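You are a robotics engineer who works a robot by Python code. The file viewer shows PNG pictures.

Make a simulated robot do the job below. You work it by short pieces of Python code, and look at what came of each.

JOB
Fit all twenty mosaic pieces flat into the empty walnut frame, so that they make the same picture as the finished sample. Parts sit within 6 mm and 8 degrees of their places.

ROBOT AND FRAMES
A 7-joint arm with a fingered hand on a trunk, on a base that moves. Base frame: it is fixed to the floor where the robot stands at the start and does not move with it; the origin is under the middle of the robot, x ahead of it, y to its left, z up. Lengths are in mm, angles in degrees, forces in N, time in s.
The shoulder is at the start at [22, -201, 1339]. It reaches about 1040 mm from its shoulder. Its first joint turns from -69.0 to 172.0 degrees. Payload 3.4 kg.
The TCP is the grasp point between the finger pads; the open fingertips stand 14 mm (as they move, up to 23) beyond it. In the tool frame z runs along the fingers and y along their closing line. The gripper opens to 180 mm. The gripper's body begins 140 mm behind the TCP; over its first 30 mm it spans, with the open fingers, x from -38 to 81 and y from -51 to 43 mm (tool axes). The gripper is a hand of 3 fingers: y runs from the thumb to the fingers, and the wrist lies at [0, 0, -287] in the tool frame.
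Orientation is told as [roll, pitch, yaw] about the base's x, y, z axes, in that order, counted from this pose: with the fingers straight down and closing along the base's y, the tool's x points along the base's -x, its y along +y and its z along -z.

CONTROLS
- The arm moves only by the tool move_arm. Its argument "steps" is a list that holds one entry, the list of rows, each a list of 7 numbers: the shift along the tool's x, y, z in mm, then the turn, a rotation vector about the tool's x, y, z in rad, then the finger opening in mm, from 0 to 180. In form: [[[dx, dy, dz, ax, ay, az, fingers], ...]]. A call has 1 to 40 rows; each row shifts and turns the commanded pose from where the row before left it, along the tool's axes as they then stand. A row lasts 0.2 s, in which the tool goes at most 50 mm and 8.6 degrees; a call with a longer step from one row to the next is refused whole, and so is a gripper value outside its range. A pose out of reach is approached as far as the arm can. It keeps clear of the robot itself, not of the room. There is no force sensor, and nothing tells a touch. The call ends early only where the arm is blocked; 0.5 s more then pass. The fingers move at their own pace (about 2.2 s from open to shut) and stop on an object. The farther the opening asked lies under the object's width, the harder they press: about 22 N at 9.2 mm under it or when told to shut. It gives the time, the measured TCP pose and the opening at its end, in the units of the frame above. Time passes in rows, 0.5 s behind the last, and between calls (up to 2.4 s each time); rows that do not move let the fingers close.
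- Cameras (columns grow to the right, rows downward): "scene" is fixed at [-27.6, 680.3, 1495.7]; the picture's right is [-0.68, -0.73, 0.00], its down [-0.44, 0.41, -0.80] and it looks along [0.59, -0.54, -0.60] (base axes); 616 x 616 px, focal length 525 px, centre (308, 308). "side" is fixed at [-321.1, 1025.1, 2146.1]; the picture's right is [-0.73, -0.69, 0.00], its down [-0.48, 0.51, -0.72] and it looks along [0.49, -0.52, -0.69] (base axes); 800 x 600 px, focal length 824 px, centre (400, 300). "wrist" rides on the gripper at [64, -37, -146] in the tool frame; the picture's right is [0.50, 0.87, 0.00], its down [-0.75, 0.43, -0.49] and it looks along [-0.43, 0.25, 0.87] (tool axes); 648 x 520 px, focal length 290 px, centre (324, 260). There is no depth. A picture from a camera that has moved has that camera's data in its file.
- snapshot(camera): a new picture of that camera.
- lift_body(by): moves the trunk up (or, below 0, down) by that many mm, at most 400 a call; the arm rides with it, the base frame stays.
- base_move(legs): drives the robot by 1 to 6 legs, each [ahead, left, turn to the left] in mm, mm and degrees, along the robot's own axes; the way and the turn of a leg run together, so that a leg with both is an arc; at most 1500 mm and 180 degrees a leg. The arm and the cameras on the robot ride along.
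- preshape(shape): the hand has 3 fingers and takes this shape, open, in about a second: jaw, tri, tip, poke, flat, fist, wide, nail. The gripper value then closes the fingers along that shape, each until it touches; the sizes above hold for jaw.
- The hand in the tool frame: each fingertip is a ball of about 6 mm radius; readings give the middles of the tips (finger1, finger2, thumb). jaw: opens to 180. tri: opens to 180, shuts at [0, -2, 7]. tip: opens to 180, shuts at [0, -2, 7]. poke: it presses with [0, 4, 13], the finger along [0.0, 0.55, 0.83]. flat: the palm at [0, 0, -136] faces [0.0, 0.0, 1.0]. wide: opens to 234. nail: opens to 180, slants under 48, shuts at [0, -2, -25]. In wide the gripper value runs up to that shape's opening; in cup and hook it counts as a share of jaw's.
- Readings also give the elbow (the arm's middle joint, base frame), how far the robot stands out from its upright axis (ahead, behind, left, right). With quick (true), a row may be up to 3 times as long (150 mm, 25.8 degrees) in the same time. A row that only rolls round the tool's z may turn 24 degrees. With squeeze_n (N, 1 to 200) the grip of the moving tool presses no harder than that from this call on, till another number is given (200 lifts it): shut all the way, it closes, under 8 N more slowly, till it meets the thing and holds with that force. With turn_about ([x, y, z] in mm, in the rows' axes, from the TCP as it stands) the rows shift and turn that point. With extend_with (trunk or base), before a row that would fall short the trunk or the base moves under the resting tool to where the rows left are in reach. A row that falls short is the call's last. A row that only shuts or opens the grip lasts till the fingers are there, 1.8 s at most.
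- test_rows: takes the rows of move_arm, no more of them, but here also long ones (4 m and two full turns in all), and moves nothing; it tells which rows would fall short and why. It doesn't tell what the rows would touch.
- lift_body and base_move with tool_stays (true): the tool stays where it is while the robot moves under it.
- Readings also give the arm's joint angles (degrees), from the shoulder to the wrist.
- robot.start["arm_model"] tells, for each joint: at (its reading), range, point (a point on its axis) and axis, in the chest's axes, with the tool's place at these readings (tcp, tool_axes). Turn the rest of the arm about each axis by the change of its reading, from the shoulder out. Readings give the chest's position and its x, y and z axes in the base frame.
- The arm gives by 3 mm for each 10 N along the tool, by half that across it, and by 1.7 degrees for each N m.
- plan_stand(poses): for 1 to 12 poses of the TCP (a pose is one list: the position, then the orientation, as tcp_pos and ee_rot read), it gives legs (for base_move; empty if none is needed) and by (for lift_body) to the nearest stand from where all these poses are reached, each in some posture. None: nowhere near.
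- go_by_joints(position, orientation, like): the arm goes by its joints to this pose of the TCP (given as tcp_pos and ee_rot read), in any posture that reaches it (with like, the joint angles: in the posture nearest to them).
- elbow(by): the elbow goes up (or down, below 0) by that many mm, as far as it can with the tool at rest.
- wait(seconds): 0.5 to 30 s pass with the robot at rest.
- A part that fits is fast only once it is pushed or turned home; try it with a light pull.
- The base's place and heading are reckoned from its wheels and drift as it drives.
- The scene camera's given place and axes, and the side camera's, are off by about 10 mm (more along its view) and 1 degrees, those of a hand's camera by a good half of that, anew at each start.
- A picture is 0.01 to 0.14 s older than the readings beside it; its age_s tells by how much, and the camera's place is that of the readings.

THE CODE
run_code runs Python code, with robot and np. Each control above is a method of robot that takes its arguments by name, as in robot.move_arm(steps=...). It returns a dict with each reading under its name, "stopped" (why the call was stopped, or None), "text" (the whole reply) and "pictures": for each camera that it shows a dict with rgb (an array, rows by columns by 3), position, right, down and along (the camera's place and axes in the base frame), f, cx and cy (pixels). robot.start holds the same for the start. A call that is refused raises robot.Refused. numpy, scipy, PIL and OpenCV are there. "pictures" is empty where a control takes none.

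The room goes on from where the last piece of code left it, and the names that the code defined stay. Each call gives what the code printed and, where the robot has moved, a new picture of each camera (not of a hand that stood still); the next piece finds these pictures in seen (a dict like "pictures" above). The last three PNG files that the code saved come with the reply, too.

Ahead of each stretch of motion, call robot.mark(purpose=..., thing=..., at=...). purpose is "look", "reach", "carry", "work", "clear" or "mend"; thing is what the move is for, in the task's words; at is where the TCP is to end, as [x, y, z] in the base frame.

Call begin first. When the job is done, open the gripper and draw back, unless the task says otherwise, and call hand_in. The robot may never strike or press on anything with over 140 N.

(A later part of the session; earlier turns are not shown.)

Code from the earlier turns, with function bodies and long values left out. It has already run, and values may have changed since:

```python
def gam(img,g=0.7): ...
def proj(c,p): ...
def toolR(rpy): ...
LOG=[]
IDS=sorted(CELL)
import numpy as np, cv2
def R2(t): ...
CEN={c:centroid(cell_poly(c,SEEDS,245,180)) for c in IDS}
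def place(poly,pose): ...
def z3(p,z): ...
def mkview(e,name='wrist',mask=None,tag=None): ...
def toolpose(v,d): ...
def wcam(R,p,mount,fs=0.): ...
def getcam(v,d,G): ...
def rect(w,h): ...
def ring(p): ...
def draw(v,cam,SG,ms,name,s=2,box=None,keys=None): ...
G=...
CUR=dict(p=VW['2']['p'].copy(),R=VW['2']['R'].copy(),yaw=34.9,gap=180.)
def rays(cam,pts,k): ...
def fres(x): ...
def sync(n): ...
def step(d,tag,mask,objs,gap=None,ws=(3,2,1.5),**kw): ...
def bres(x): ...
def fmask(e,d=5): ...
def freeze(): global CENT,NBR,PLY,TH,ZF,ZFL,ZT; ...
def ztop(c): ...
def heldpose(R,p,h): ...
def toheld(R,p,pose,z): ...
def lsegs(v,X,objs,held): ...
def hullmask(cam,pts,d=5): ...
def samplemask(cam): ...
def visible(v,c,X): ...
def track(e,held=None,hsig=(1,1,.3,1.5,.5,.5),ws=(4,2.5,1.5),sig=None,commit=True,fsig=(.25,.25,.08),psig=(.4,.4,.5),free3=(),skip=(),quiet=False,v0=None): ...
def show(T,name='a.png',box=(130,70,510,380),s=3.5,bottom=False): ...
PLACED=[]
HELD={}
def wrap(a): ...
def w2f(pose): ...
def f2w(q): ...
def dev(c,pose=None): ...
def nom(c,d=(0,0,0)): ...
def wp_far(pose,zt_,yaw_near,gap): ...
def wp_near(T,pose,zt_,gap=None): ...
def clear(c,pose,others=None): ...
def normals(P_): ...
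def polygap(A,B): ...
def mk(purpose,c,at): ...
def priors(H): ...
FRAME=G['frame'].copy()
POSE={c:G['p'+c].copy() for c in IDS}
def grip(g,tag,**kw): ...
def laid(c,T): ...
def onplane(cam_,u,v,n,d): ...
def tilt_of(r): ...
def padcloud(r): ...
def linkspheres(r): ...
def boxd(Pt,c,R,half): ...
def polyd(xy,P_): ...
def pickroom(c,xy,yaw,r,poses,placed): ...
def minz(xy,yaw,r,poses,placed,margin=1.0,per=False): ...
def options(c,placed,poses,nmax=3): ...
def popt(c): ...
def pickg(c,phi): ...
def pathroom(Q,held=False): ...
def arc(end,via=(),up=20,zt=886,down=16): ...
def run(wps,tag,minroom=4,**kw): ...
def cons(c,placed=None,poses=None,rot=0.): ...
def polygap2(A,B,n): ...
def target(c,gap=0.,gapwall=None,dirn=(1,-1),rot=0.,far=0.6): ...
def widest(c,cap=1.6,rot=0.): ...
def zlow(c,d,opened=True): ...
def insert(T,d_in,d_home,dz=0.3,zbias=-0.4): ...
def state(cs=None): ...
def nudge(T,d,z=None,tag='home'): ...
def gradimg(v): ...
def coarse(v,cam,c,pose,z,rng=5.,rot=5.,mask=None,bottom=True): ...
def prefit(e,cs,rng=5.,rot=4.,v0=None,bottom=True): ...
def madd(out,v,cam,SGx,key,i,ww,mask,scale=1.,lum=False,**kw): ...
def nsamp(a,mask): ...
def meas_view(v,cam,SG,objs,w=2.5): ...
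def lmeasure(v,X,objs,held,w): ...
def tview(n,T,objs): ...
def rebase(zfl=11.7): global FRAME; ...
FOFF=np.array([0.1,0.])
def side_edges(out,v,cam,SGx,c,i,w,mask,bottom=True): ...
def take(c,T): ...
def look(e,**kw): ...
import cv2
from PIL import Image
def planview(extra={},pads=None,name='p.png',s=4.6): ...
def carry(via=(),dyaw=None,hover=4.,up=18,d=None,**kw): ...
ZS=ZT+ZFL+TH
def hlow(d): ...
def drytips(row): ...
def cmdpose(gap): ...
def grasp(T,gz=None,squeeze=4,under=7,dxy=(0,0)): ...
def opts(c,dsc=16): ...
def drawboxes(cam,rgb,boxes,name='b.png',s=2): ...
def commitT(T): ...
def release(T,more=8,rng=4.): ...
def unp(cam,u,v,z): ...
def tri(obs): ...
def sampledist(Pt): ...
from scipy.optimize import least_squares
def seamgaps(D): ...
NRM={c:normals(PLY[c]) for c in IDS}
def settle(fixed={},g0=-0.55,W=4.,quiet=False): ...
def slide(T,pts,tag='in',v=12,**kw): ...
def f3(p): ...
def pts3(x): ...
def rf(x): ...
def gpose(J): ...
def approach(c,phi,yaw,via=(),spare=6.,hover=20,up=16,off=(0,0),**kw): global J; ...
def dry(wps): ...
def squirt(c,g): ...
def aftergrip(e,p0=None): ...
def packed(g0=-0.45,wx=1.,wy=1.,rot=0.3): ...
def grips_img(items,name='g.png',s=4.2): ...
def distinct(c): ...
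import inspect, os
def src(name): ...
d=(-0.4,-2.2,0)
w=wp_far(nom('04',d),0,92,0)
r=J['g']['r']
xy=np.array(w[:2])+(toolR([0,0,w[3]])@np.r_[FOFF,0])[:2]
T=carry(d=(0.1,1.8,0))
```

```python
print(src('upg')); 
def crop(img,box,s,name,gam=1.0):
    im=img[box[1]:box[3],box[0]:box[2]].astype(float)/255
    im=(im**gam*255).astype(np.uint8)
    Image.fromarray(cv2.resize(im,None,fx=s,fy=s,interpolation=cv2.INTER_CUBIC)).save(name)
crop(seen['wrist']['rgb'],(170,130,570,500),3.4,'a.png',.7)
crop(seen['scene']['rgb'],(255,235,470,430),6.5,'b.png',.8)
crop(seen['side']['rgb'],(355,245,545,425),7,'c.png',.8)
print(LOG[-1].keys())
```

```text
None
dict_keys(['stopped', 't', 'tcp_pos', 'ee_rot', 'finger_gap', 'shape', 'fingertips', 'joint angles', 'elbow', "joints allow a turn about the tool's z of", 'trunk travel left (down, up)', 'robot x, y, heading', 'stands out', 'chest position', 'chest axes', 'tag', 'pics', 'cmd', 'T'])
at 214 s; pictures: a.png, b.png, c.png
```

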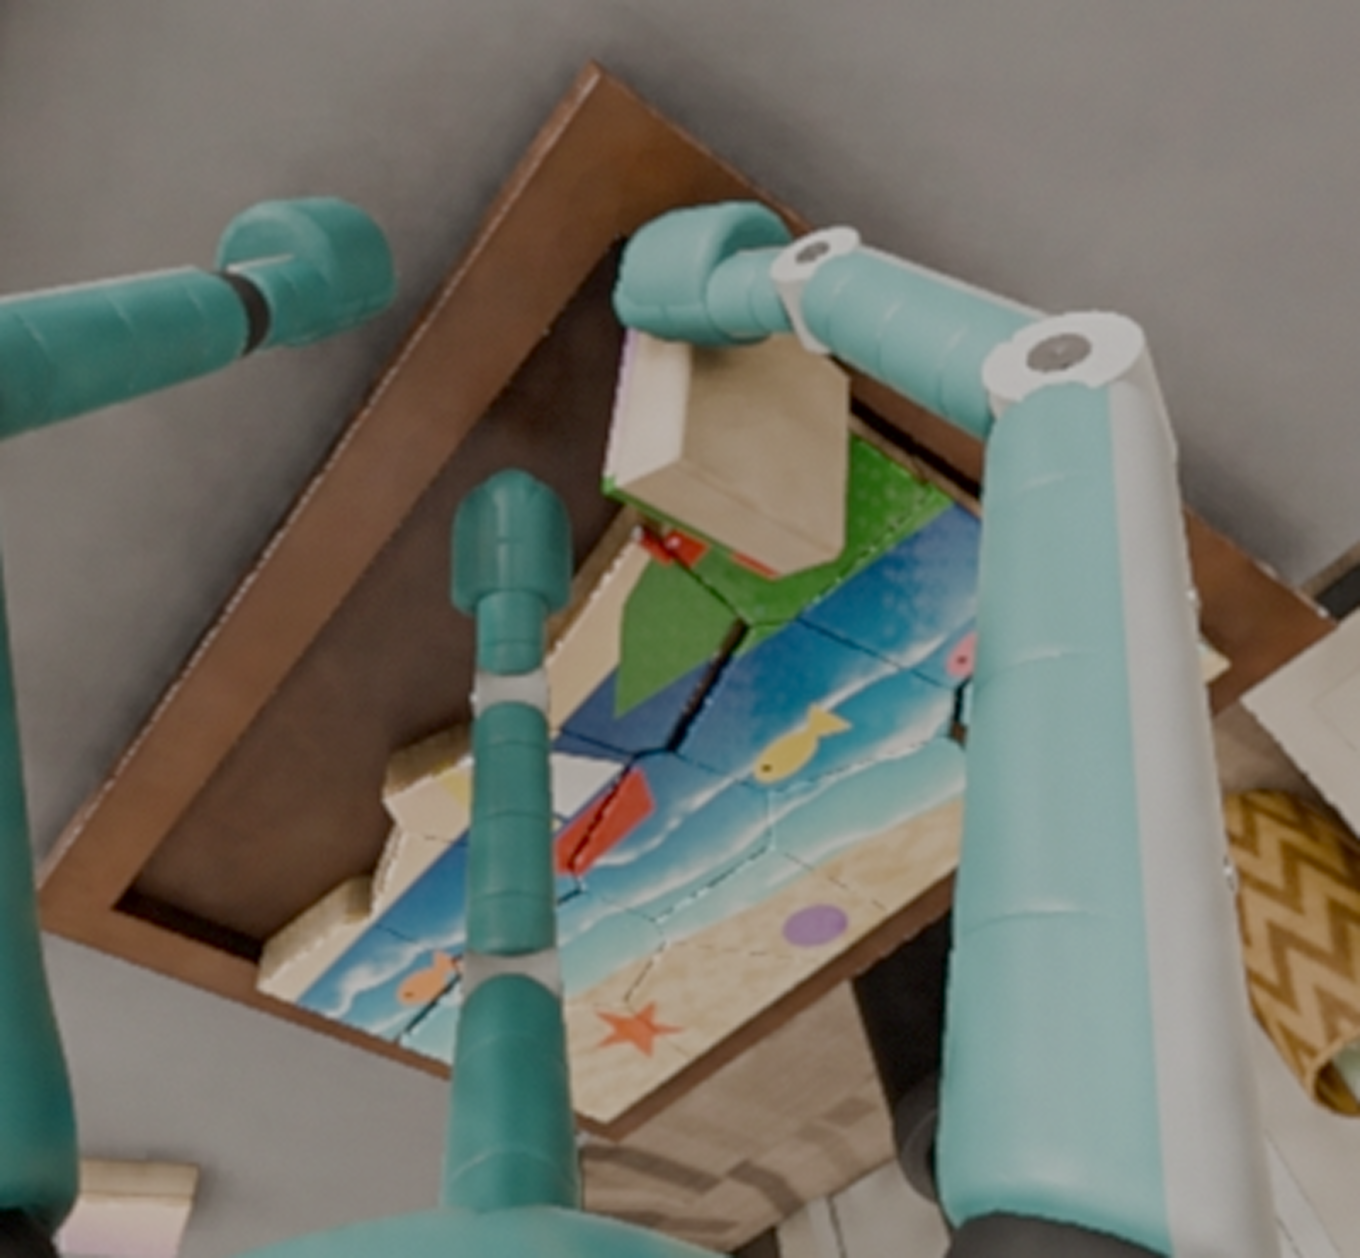

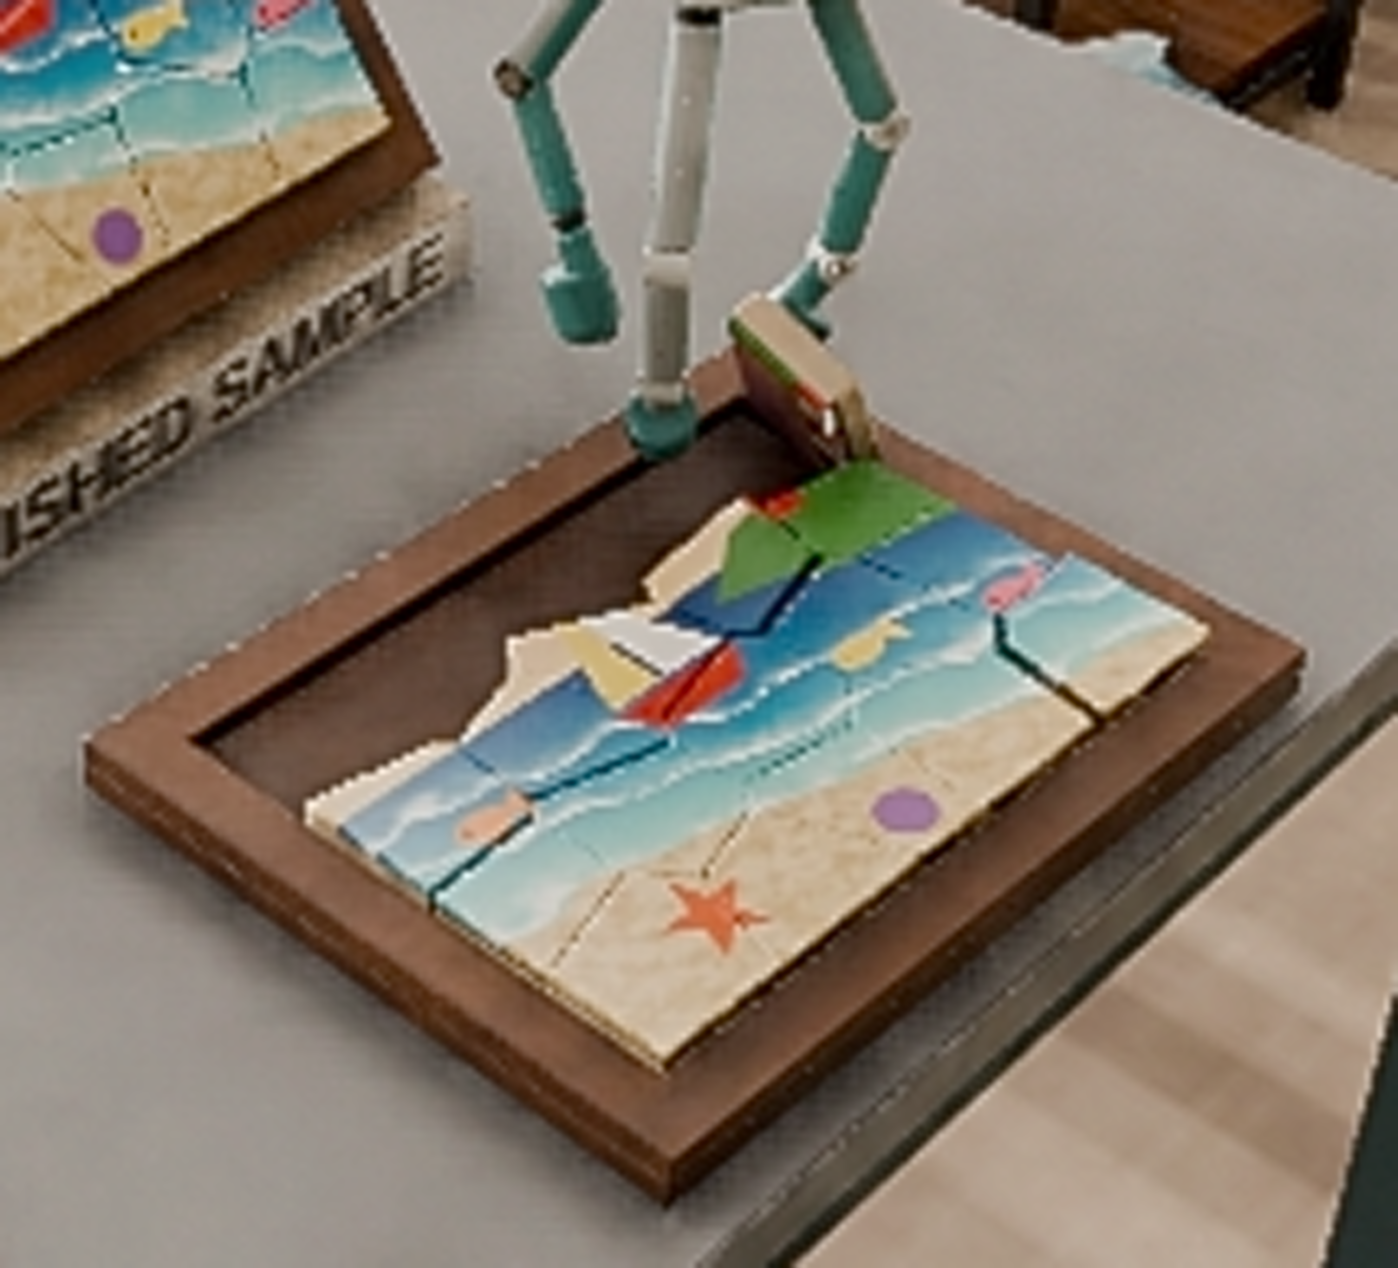

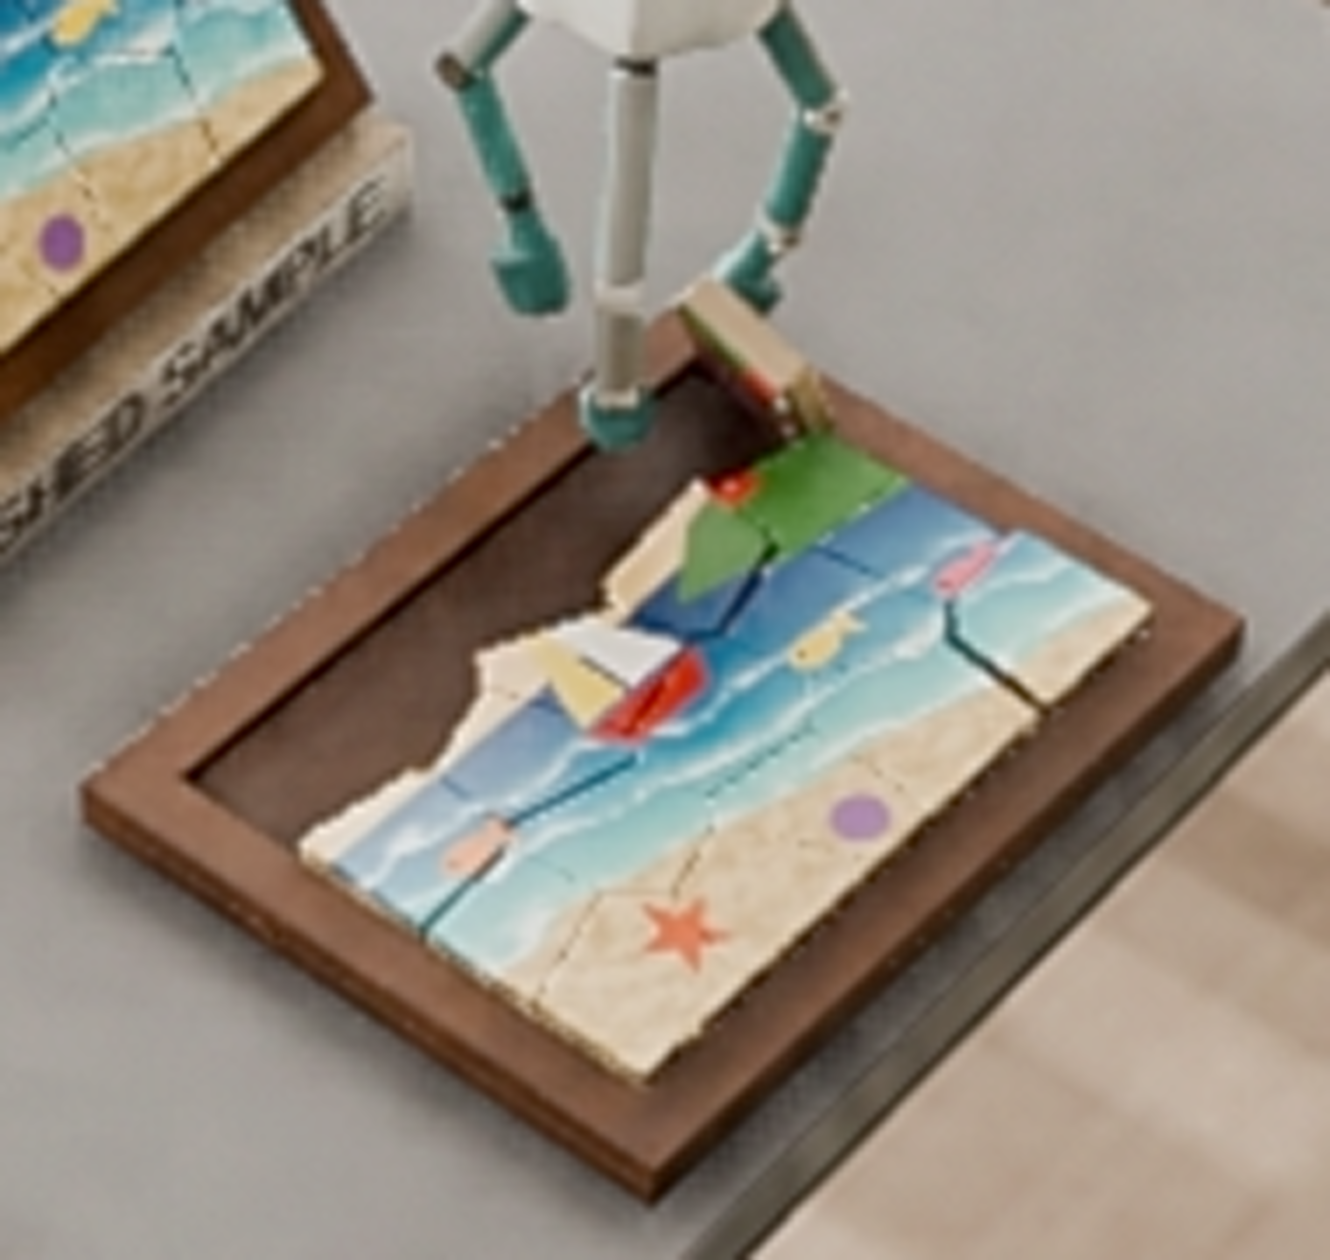

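```python
BK=dict(FRAME=FRAME.copy(),POSE={c:p.copy() for c,p in POSE.items()})
S1={k:robot.snapshot(camera=k) for k in ('wrist','scene','side')}
r=S1['wrist'];print({k:v for k,v in r.items() if k not in('pictures',)})
for k in S1:
    a=S1[k]['pictures'][k]['rgb'].astype(int);b=seen[k]['rgb'].astype(int);dd=np.abs(a-b).max(-1);print(k,(dd>40).sum())
crop(S1['wrist']['pictures']['wrist']['rgb'],(170,130,570,500),3.4,'a.png',.7)
crop(S1['scene']['pictures']['scene']['rgb'],(255,235,470,430),6.5,'b.png',.8)
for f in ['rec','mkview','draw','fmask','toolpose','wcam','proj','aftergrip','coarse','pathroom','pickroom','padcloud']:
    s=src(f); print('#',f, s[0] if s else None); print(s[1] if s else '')
```

```text
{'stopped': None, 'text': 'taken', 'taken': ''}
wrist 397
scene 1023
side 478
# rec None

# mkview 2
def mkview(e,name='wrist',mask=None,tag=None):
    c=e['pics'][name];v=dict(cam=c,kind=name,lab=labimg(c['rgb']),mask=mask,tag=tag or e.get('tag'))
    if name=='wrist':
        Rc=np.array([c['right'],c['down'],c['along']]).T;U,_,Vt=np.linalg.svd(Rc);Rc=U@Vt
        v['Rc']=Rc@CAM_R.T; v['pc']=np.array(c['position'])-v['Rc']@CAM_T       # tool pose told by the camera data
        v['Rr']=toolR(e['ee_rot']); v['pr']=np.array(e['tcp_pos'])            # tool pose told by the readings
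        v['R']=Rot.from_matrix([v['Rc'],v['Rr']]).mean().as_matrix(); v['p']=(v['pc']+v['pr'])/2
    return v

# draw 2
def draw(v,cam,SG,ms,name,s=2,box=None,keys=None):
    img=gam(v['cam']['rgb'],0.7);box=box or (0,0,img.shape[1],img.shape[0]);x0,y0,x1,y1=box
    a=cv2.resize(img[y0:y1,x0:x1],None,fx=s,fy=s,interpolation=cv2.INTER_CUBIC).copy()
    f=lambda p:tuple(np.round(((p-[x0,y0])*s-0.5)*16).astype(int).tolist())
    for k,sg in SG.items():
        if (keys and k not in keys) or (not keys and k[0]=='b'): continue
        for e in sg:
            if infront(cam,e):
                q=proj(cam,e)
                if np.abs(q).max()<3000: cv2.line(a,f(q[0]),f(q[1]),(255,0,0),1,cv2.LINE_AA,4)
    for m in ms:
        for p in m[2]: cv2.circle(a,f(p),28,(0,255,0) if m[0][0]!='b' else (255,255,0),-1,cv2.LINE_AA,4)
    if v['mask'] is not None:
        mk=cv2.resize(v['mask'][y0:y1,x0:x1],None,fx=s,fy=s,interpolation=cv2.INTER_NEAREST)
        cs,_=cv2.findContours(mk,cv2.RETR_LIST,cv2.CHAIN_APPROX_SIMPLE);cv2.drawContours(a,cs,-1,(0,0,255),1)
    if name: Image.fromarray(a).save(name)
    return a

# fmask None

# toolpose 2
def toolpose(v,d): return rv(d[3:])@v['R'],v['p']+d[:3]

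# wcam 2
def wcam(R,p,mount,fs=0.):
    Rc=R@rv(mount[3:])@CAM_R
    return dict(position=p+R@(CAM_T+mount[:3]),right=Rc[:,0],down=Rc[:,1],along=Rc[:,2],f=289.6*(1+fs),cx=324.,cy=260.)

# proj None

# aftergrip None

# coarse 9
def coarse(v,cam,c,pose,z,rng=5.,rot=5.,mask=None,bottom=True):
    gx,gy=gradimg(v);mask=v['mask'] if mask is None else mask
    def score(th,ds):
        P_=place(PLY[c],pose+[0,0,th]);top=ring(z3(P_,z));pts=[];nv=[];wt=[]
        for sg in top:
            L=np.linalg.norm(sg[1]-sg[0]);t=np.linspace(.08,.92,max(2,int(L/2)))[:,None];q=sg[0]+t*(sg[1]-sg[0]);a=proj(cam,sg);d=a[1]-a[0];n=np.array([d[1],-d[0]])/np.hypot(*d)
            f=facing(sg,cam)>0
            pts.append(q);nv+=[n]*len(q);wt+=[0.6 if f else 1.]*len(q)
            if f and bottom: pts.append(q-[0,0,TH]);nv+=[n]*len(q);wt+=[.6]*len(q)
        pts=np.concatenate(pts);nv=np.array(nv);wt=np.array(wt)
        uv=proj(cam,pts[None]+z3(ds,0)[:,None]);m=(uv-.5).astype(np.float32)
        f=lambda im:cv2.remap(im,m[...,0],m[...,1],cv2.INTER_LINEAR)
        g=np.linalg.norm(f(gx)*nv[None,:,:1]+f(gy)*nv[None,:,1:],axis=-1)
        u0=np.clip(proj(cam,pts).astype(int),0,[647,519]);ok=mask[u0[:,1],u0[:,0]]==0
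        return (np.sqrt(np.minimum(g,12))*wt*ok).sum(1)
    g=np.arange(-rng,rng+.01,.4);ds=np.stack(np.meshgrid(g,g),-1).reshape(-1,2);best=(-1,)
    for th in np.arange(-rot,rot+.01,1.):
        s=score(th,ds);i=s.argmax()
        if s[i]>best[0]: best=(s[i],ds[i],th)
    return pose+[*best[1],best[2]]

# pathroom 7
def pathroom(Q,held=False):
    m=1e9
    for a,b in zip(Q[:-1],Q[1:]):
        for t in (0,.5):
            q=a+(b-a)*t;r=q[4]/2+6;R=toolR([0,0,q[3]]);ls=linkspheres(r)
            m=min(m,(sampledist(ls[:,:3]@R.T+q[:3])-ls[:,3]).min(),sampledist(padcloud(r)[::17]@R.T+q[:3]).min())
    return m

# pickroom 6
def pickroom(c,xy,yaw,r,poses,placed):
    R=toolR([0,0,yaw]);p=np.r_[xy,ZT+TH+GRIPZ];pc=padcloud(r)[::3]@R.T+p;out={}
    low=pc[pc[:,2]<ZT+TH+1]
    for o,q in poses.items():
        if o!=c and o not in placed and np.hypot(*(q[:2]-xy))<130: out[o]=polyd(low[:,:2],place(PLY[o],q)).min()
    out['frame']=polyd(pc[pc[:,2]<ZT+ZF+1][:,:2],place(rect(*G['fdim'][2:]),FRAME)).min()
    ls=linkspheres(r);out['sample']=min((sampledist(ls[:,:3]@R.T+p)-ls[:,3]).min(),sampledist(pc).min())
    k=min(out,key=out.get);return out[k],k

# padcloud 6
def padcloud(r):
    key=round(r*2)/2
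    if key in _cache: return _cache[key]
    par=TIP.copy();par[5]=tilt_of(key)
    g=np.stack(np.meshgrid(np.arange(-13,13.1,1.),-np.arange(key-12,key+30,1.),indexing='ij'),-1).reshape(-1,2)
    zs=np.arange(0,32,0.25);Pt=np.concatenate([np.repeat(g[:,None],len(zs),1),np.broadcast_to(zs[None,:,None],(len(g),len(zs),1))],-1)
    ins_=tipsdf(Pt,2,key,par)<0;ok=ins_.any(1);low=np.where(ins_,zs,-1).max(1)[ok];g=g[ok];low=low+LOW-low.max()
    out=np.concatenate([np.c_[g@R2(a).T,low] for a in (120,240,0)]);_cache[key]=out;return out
at 214 s; pictures: a.png, b.png
```

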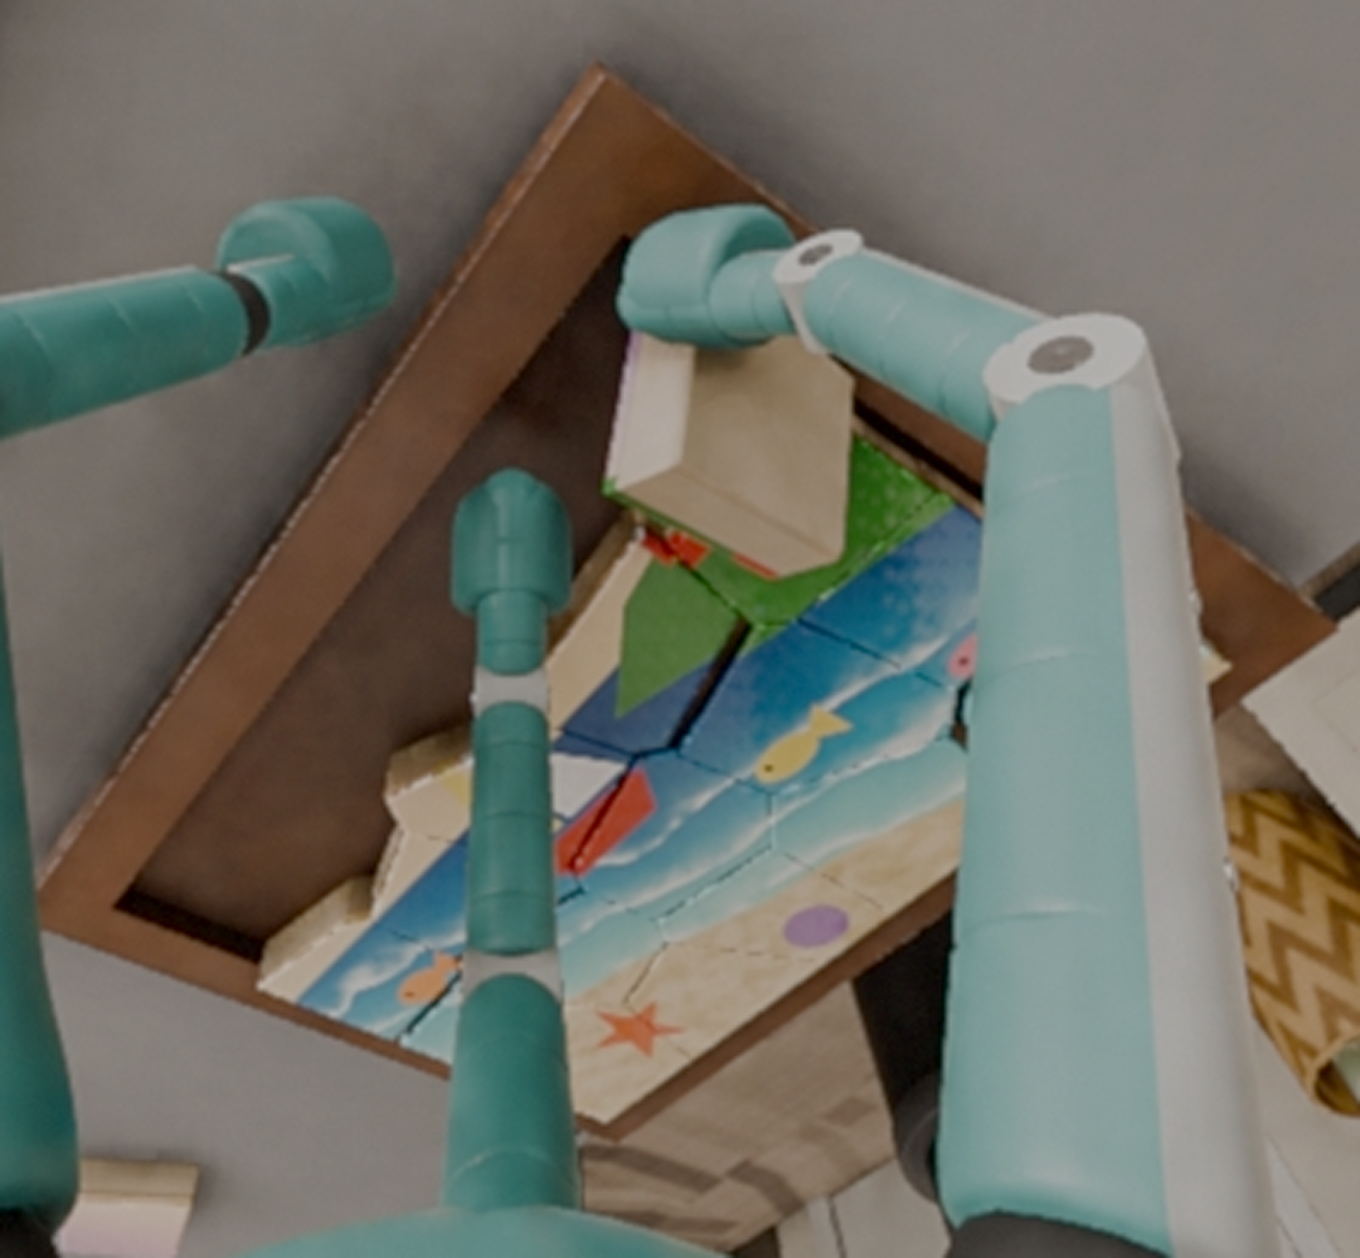

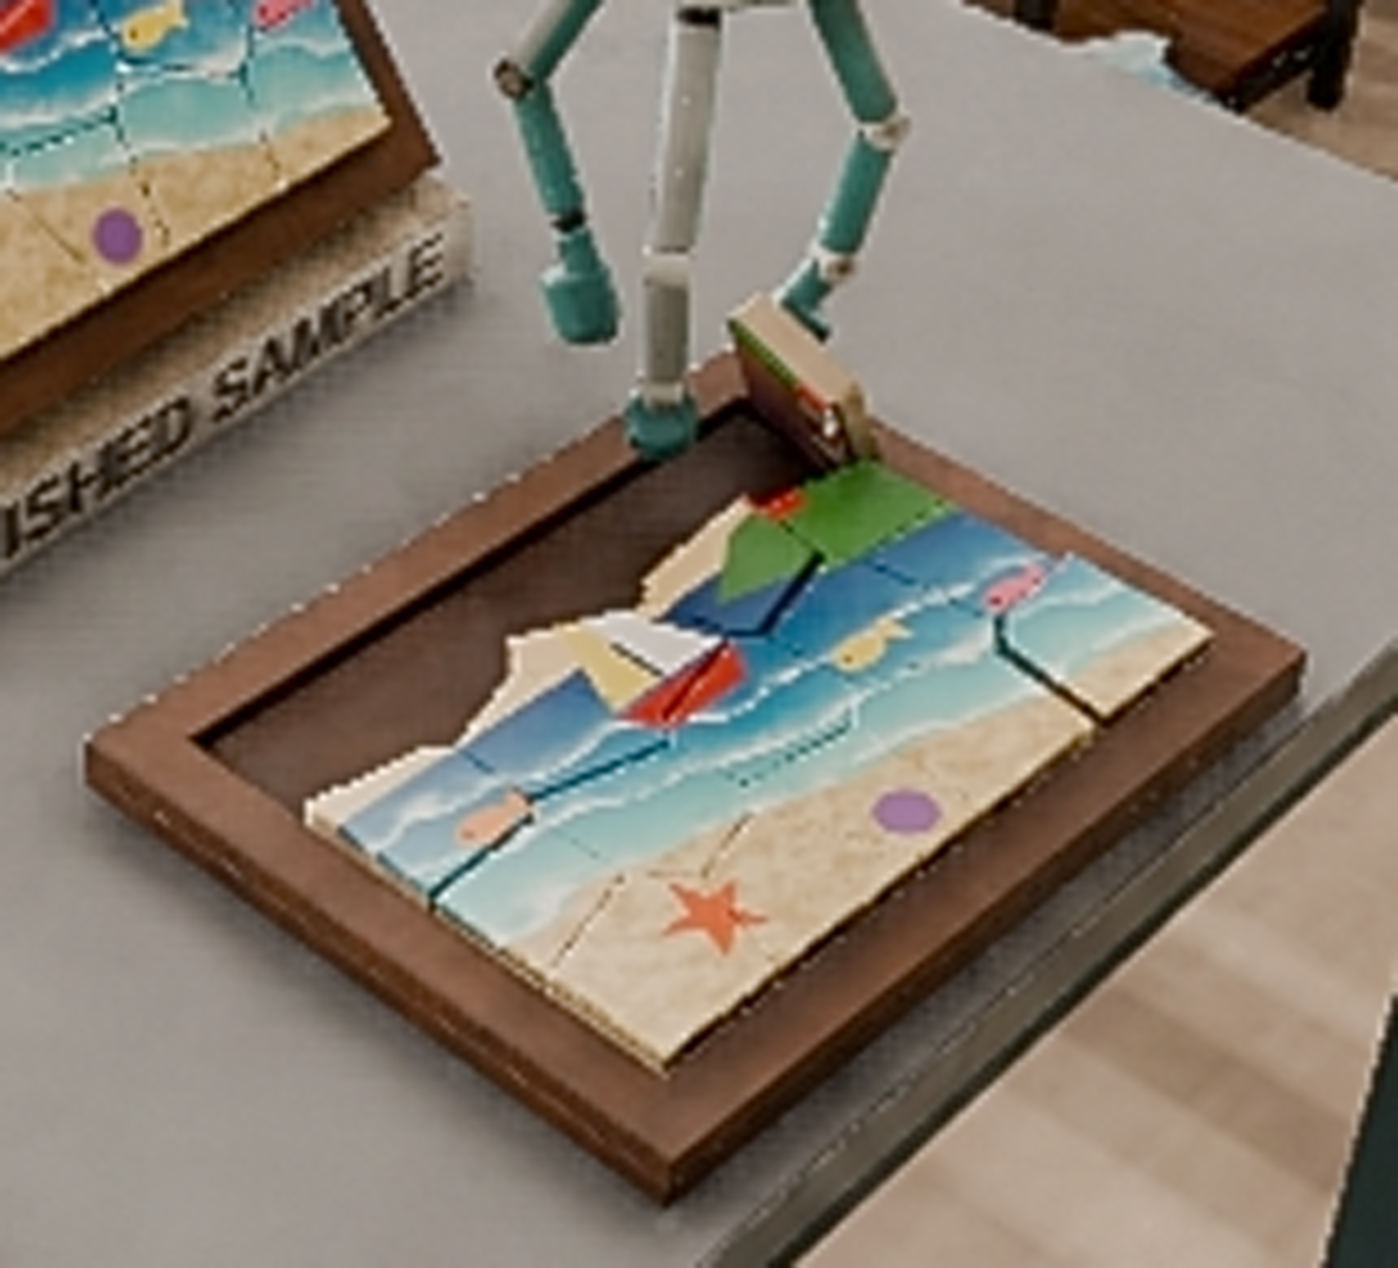

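```python
print({k:(np.round(v,2) if np.size(v)<10 else '...') for k,v in G.items() if len(k)>2 or not k.isdigit()})
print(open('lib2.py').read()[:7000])
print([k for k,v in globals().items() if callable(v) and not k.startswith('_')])
```

```text
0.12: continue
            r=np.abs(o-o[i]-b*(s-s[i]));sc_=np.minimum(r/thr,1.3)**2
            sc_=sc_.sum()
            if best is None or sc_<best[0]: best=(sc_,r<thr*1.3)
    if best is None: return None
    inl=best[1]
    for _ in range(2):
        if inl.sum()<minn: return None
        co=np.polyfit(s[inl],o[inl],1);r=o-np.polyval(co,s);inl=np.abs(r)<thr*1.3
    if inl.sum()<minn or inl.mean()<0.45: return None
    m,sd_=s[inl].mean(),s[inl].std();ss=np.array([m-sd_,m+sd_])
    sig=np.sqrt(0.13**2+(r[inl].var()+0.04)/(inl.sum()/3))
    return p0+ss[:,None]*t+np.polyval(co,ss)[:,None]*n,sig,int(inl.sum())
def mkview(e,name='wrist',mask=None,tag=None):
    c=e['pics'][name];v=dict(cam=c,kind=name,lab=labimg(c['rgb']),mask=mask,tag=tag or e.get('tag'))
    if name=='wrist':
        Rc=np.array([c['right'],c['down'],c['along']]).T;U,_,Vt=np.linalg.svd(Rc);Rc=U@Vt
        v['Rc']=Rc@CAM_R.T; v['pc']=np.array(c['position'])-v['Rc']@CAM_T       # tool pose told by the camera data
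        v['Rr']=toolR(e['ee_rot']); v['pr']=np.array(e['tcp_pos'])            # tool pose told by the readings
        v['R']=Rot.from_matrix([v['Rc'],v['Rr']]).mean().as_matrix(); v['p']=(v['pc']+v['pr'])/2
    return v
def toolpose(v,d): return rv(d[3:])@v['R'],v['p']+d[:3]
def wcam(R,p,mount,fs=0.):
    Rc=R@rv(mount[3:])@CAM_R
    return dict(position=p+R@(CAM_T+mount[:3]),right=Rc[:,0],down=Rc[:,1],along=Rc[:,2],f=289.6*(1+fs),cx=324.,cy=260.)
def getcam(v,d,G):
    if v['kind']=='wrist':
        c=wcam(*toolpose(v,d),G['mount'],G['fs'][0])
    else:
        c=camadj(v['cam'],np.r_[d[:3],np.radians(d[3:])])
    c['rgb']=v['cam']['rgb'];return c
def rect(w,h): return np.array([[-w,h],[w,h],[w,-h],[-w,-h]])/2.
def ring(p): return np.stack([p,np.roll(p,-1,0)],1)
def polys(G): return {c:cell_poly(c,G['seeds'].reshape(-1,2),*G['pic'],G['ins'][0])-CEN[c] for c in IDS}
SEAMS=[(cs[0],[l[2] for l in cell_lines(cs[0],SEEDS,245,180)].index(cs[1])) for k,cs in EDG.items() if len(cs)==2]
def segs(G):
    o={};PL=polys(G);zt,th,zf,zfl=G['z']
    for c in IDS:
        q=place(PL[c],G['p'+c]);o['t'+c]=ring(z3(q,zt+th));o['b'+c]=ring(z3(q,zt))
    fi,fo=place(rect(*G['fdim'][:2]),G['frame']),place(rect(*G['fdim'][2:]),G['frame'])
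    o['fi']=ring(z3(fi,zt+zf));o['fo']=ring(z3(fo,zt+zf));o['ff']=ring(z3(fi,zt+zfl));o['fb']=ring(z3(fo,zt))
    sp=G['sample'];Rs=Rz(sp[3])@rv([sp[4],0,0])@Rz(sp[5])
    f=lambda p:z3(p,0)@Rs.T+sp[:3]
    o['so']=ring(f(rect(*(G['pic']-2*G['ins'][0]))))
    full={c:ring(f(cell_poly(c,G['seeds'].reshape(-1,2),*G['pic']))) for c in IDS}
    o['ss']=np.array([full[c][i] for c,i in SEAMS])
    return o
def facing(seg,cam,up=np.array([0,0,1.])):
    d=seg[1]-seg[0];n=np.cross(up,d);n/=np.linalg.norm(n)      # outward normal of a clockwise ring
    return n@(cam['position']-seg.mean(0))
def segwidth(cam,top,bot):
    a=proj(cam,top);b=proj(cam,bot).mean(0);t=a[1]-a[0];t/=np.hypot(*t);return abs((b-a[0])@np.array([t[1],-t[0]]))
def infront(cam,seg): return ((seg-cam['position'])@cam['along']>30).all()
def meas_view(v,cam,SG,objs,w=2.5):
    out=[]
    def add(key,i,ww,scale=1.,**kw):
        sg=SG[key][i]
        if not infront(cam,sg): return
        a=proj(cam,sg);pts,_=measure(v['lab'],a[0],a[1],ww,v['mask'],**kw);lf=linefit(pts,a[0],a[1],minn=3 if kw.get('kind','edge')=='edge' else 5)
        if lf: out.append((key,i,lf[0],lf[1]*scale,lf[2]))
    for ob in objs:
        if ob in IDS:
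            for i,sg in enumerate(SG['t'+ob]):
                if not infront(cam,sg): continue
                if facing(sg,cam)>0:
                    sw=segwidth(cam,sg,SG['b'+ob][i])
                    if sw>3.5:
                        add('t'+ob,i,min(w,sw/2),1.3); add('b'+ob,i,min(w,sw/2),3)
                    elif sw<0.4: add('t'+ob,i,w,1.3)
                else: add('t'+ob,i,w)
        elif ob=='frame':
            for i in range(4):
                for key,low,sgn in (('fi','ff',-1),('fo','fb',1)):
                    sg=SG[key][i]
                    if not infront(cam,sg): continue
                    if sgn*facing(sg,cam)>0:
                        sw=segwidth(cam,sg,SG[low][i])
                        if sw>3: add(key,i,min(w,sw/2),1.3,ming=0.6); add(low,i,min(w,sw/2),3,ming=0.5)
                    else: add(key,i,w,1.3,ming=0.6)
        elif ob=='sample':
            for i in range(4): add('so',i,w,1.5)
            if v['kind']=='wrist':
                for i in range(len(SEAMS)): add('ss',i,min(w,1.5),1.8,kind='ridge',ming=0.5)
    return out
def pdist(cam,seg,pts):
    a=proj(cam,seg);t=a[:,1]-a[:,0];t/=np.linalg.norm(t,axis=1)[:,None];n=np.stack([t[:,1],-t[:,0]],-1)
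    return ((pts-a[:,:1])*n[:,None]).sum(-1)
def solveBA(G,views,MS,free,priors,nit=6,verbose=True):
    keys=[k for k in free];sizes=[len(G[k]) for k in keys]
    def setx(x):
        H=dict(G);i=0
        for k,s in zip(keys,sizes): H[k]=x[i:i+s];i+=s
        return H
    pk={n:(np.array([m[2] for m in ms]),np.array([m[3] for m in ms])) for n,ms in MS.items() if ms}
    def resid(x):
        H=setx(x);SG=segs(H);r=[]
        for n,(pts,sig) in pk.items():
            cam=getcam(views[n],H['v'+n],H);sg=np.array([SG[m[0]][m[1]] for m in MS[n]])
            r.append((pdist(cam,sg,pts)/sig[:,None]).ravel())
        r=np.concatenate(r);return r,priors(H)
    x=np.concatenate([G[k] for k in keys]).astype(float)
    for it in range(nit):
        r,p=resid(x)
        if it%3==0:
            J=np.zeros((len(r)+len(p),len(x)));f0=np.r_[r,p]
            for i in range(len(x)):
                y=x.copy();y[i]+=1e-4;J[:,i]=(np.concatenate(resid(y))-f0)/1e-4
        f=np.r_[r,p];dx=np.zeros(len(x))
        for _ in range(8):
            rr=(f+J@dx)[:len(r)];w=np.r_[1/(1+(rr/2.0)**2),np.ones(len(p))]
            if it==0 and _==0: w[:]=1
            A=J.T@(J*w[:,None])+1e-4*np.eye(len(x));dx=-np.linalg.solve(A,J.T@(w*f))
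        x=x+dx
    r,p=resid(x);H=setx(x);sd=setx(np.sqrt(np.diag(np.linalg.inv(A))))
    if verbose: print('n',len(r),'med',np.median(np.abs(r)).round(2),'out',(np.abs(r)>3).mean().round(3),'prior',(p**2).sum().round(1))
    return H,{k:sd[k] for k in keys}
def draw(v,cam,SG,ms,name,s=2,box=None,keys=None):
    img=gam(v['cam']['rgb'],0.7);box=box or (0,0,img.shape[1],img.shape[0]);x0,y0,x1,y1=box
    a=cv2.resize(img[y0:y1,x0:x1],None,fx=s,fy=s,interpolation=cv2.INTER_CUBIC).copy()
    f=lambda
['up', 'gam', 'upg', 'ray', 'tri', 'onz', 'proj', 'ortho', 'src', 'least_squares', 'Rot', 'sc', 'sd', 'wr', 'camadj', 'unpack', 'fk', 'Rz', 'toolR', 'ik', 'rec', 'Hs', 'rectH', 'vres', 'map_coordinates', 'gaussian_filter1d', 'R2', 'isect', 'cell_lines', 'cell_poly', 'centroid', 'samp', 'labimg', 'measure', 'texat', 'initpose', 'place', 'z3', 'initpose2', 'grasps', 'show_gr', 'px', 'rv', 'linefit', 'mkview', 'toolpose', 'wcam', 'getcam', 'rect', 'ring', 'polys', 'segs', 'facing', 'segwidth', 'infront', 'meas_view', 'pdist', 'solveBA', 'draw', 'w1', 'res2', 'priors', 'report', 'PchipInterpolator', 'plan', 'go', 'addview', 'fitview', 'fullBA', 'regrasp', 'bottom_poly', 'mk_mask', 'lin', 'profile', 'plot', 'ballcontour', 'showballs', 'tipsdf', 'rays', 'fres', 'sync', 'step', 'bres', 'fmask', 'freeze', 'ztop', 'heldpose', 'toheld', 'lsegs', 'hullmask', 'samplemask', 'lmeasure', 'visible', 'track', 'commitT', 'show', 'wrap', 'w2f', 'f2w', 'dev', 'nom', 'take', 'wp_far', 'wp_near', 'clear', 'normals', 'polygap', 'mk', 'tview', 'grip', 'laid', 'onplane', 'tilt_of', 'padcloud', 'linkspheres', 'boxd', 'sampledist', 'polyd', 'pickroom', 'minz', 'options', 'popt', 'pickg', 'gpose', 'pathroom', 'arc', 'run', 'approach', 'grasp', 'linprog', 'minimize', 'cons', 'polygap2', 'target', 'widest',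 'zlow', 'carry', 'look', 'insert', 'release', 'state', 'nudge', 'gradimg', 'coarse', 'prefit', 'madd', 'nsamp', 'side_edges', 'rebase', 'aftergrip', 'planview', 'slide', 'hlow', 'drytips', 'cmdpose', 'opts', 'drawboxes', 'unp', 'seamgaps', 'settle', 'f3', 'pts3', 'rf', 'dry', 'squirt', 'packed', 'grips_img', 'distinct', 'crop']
at 214 s; pictures: none, as the robot has not moved
```

```python
DEV0={c:dev(c) for c in PLACED}; FRAME0=FRAME.copy()
e=LOG[-1]
v=mkview(e,mask=fmask(e));cam=wcam(*toolpose(v,np.zeros(6)),G['mount'])
# corner pixels from the 3.4x crop of first picture (origin 170,130)
cp=lambda x,y:np.array([170+x/3.4,130+y/3.4])
obs={('fo',1):cp(596,60),('fo',0):cp(35,895),('fi',0):cp(115,905),('fi',1):cp(622,236),('fo',2):cp(1335,620)}
def fcorn(F,k): 
    return z3(place(rect(*(G['fdim'][:2] if k[0]=='fi' else G['fdim'][2:])),F),ZT+ZF)[k[1]]
r=least_squares(lambda F:np.concatenate([proj(cam,fcorn(F,k))-u for k,u in obs.items()]),FRAME.copy())
print(r.x,r.x-FRAME,r.fun)
FRAME[:]=r.x
for c in PLACED: POSE[c]=nom(c,DEV0[c])
print(G['fdim'],ZF,ZFL,TH,ZT)
HB=dict(HELD);HELD.pop('c',None)
T=track(e,skip=['04'],commit=False,fsig=(1.5,1.5,.5),psig=(1,1,1),ws=(3,2,1.5))
show(T,box=(170,130,570,500),s=3.4)
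print({k:np.round(v,2) for k,v in G.items() if k in('vscene','vside','vsc','vsd','mount')},[k for k in G if k[0]=='v'])
```

```text
[441.52  61.03 -89.2 ] [-17.52   2.1   -5.4 ] [ 1.07  1.46 -5.07  7.06 -0.48  0.57  0.25 -2.88  2.82 -0.23]
[250.84 184.56 293.59 227.57] 18.99036484499982 11.7 13.933662632386246 810.821559949931
  tcp [542.58 -35.47 870.39] eu [-0.43  0.04 95.1 ] dv [ 0.33  0.21 -0.29  0.02 -0.1   0.05] | n 31 med 0.20 out 0 frame d [ 0.96  1.31 -0.02] dz [-0.07]
  moved {'10': [1.7, -0.5, -0.8], '12': [-0.7, -0.1, -0.2], '13': [-1.7, 0.0, 0.6], '20': [0.7, 0.0, -0.1], '22': [-0.5, -0.1, 0.0], '23': [0.7, -0.2, 0.1], '24': [-0.3, 0.2, -0.5], '33': [0.2, -0.4, 0.3]}
{'mount': array([ 2.42, -1.15, -1.44, -0.43,  0.28, -0.14])} ['vS', 'vD', 'v0', 'v1', 'v2', 'v3', 'v4', 'v5', 'v6', 'v7', 'v9', 'v13', 'v19', 'v24', 'v31']
at 214 s; pictures: a.png
```

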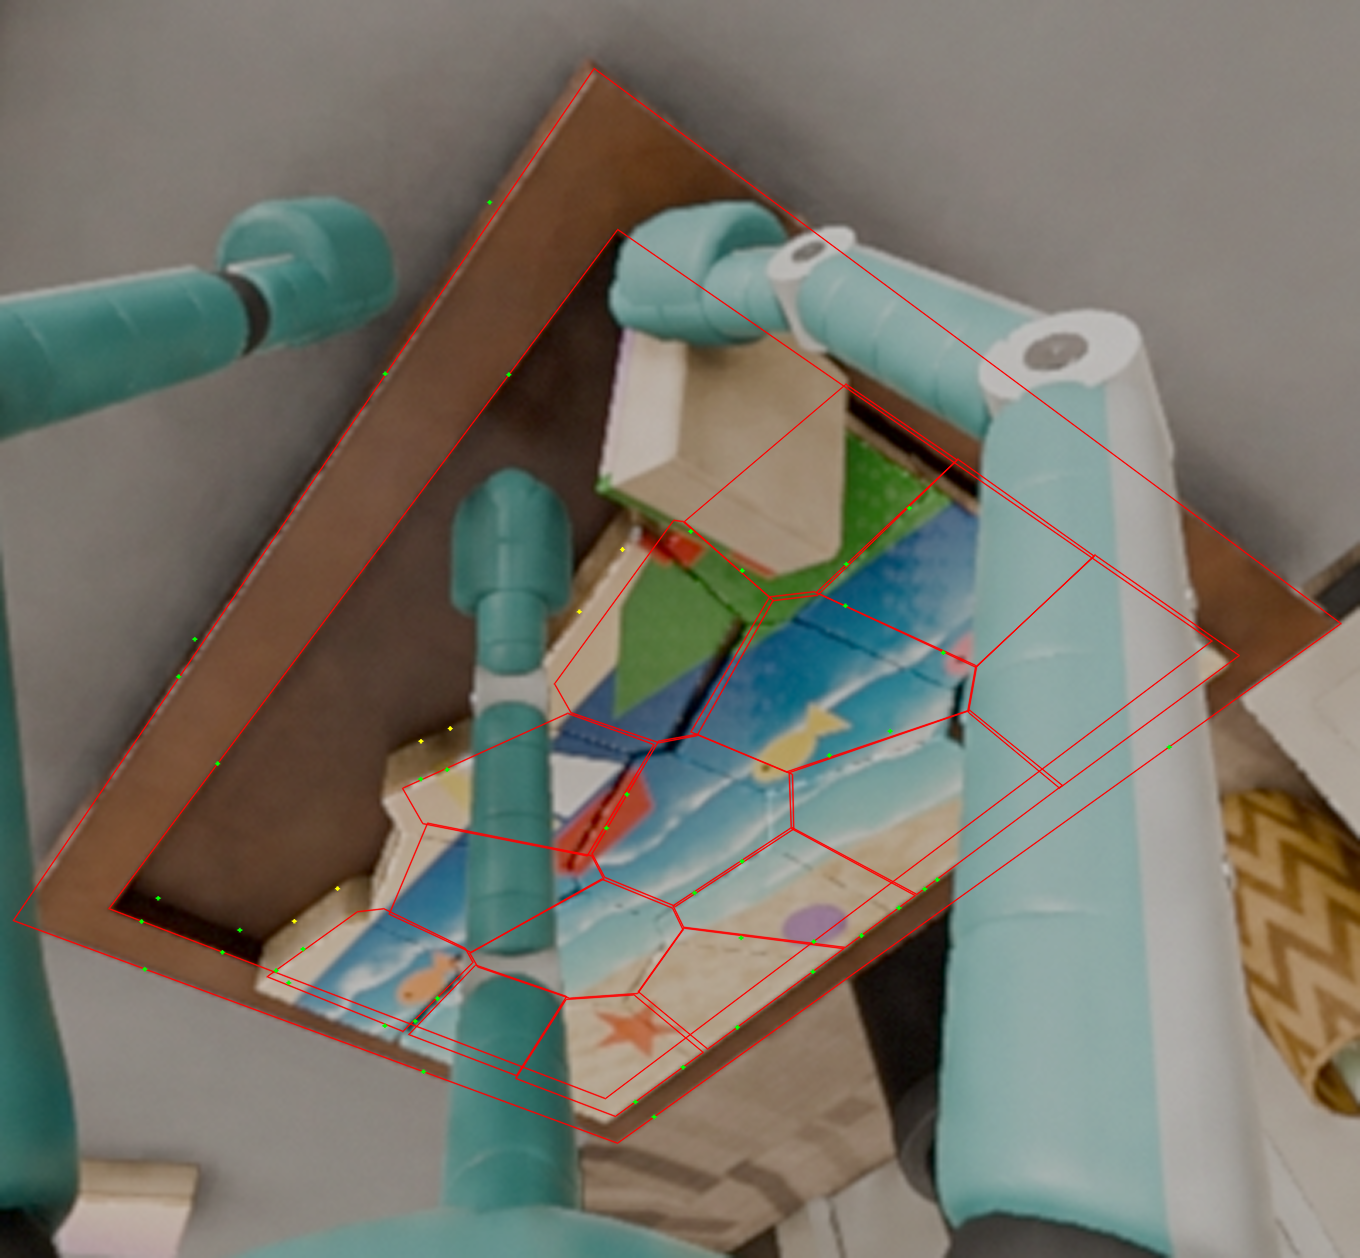

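```python
FRAME[:]=T['X']['frame']
for c in PLACED: POSE[c]=nom(c,DEV0[c])
def cams_of(e,v0=None):
    v=mkview(e);cw=wcam(*toolpose(v,np.zeros(6) if v0 is None else v0),G['mount'],G['fs'][0]);cw['rgb']=e['pics']['wrist']['rgb']
    o={'wrist':cw}
    for n,k in (('scene','vS'),('side','vD')):
        if n in e['pics']: o[n]=getcam(dict(kind=n,cam=e['pics'][n]),G[k],G)
    return o
def rectify(cam,name,z=None,box=(-150,-118,150,118),s=4.6,outl='nom',gm=.75,extra=None):
    z=ZS if z is None else z
    xs=np.arange(box[0],box[2],1/s);ys=np.arange(box[3],box[1],-1/s);Q=np.stack(np.meshgrid(xs,ys),-1)
    W=Q@R2(FRAME[2]).T+FRAME[:2];uv=(proj(cam,np.concatenate([W,np.full(W.shape[:2]+(1,),z)],-1))-.5).astype(np.float32)
    im=cv2.remap(gam(cam['rgb'],gm),uv[...,0],uv[...,1],cv2.INTER_CUBIC).copy()
    f=lambda q:np.round(np.c_[(q[:,0]-box[0])*s,(box[3]-q[:,1])*s]*16).astype(np.int32)
    if outl:
        for c in IDS:
            if outl=='nom' or c in PLACED:
                P_=place(PLY[c],np.r_[CEN[c],0]+(0 if outl=='nom' else dev(c)));cv2.polylines(im,[f(P_)],True,(255,0,0),1,cv2.LINE_AA,4)
    for x in range(-140,141,20): cv2.putText(im,str(x),(int((x-box[0])*s)-10,12),0,.4,(255,255,0),1)
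    for y in range(-100,101,20): cv2.putText(im,str(y),(0,int((box[3]-y)*s)+4),0,.4,(255,255,0),1)
    if name: Image.fromarray(im).save(name)
    return im
CM=cams_of(e,T['X']['v'])
rectify(CM['wrist'],'a.png');rectify(CM['scene'],'b.png');rectify(CM['side'],'c.png');print(FRAME)
```

```text
Traceback (most recent call last):
  File "code162", line 24, in <module>
    rectify(CM['wrist'],'a.png');rectify(CM['scene'],'b.png');rectify(CM['side'],'c.png');print(FRAME)
                                         ~~^^^^^^^^^
KeyError: 'scene'
at 214 s; pictures: a.png
```

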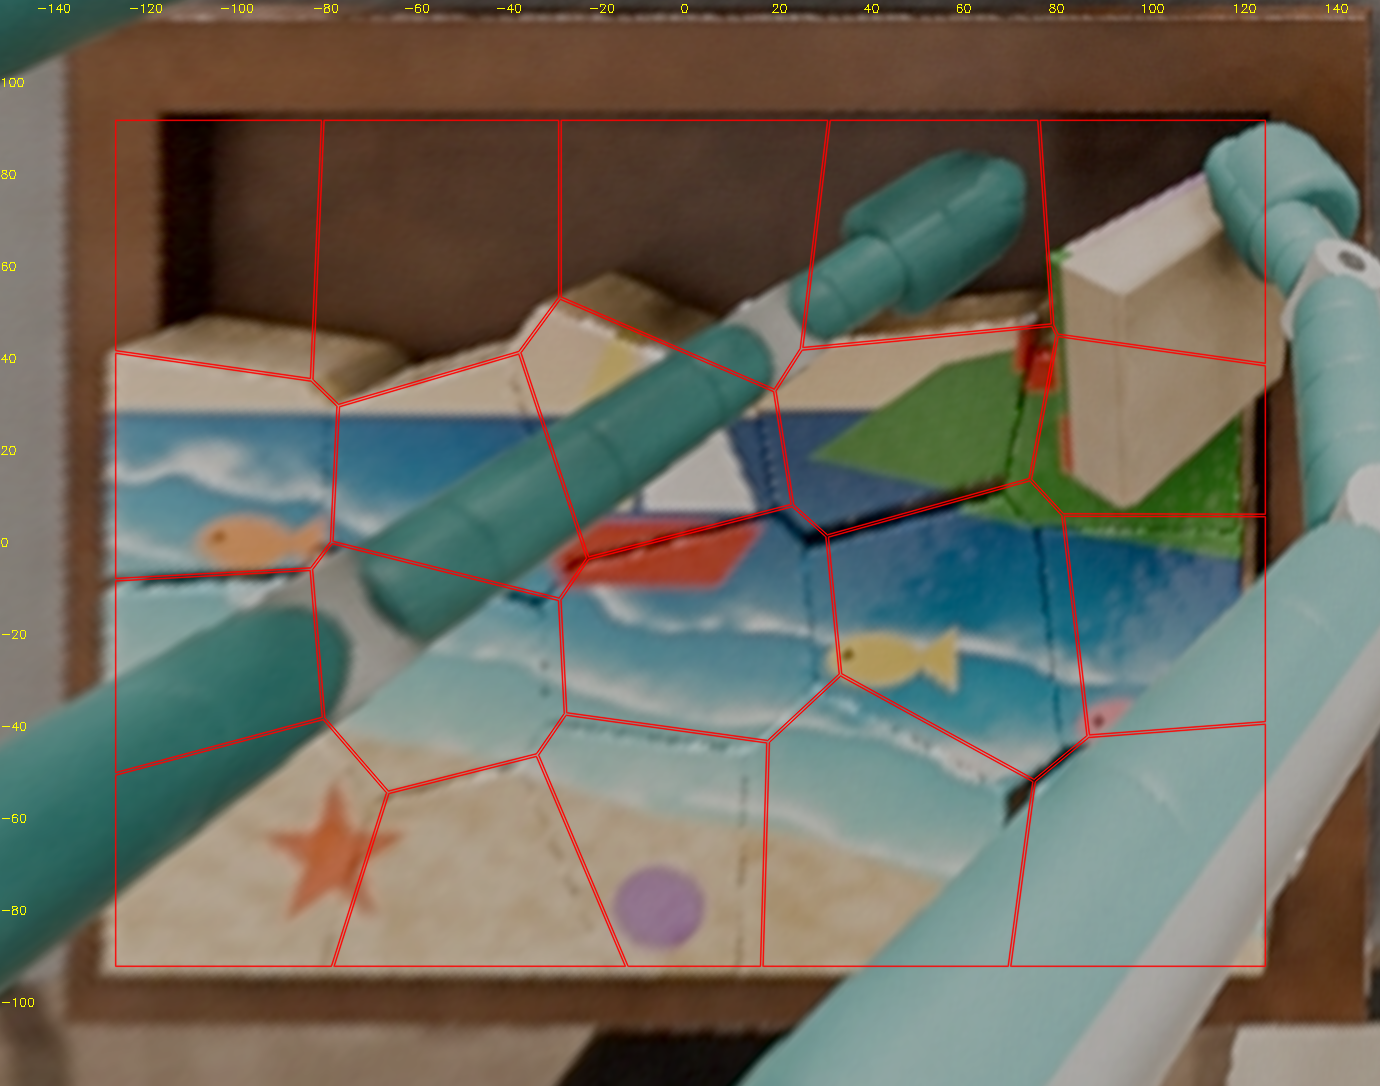

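```python
print(list(e['pics']))
e['pics']['scene']=S1['scene']['pictures']['scene'];e['pics']['side']=S1['side']['pictures']['side']
e2=dict(e);e2['pics']=dict(e['pics']);e2['pics']['wrist']=S1['wrist']['pictures']['wrist']
print(e['pics']['wrist']['position'],e2['pics']['wrist']['position'],e['pics']['wrist'].get('age_s'),e2['pics']['wrist'].get('age_s'))
CM=cams_of(e,T['X']['v'])
rectify(CM['scene'],'b.png');rectify(CM['side'],'c.png');print(FRAME)
def drawmodel(cam,name,box,s,extra=[],pieces=True,gm=.75):
    SG={}
    fi,fo=place(rect(*G['fdim'][:2]),FRAME),place(rect(*G['fdim'][2:]),FRAME)
    SG['fi']=ring(z3(fi,ZT+ZF));SG['fo']=ring(z3(fo,ZT+ZF));SG['fb']=ring(z3(fo,ZT))
    if pieces:
        for c in PLACED: SG['t'+c]=ring(z3(place(PLY[c],POSE[c]),ZS))
    for i,x in enumerate(extra): SG['x%d'%i]=x
    return draw(dict(cam=cam,mask=None),cam,SG,[],name,s,box,list(SG))
drawmodel(CM['scene'],'a.png',(255,235,470,430),6.5,pieces=False);
```

```text
['wrist']
[ 583.5  -96.5 1016.9] [ 583.3  -96.2 1017. ] 0.016 0.041
[442.49  62.34 -89.22]
at 214 s; pictures: b.png, c.png, a.png
```

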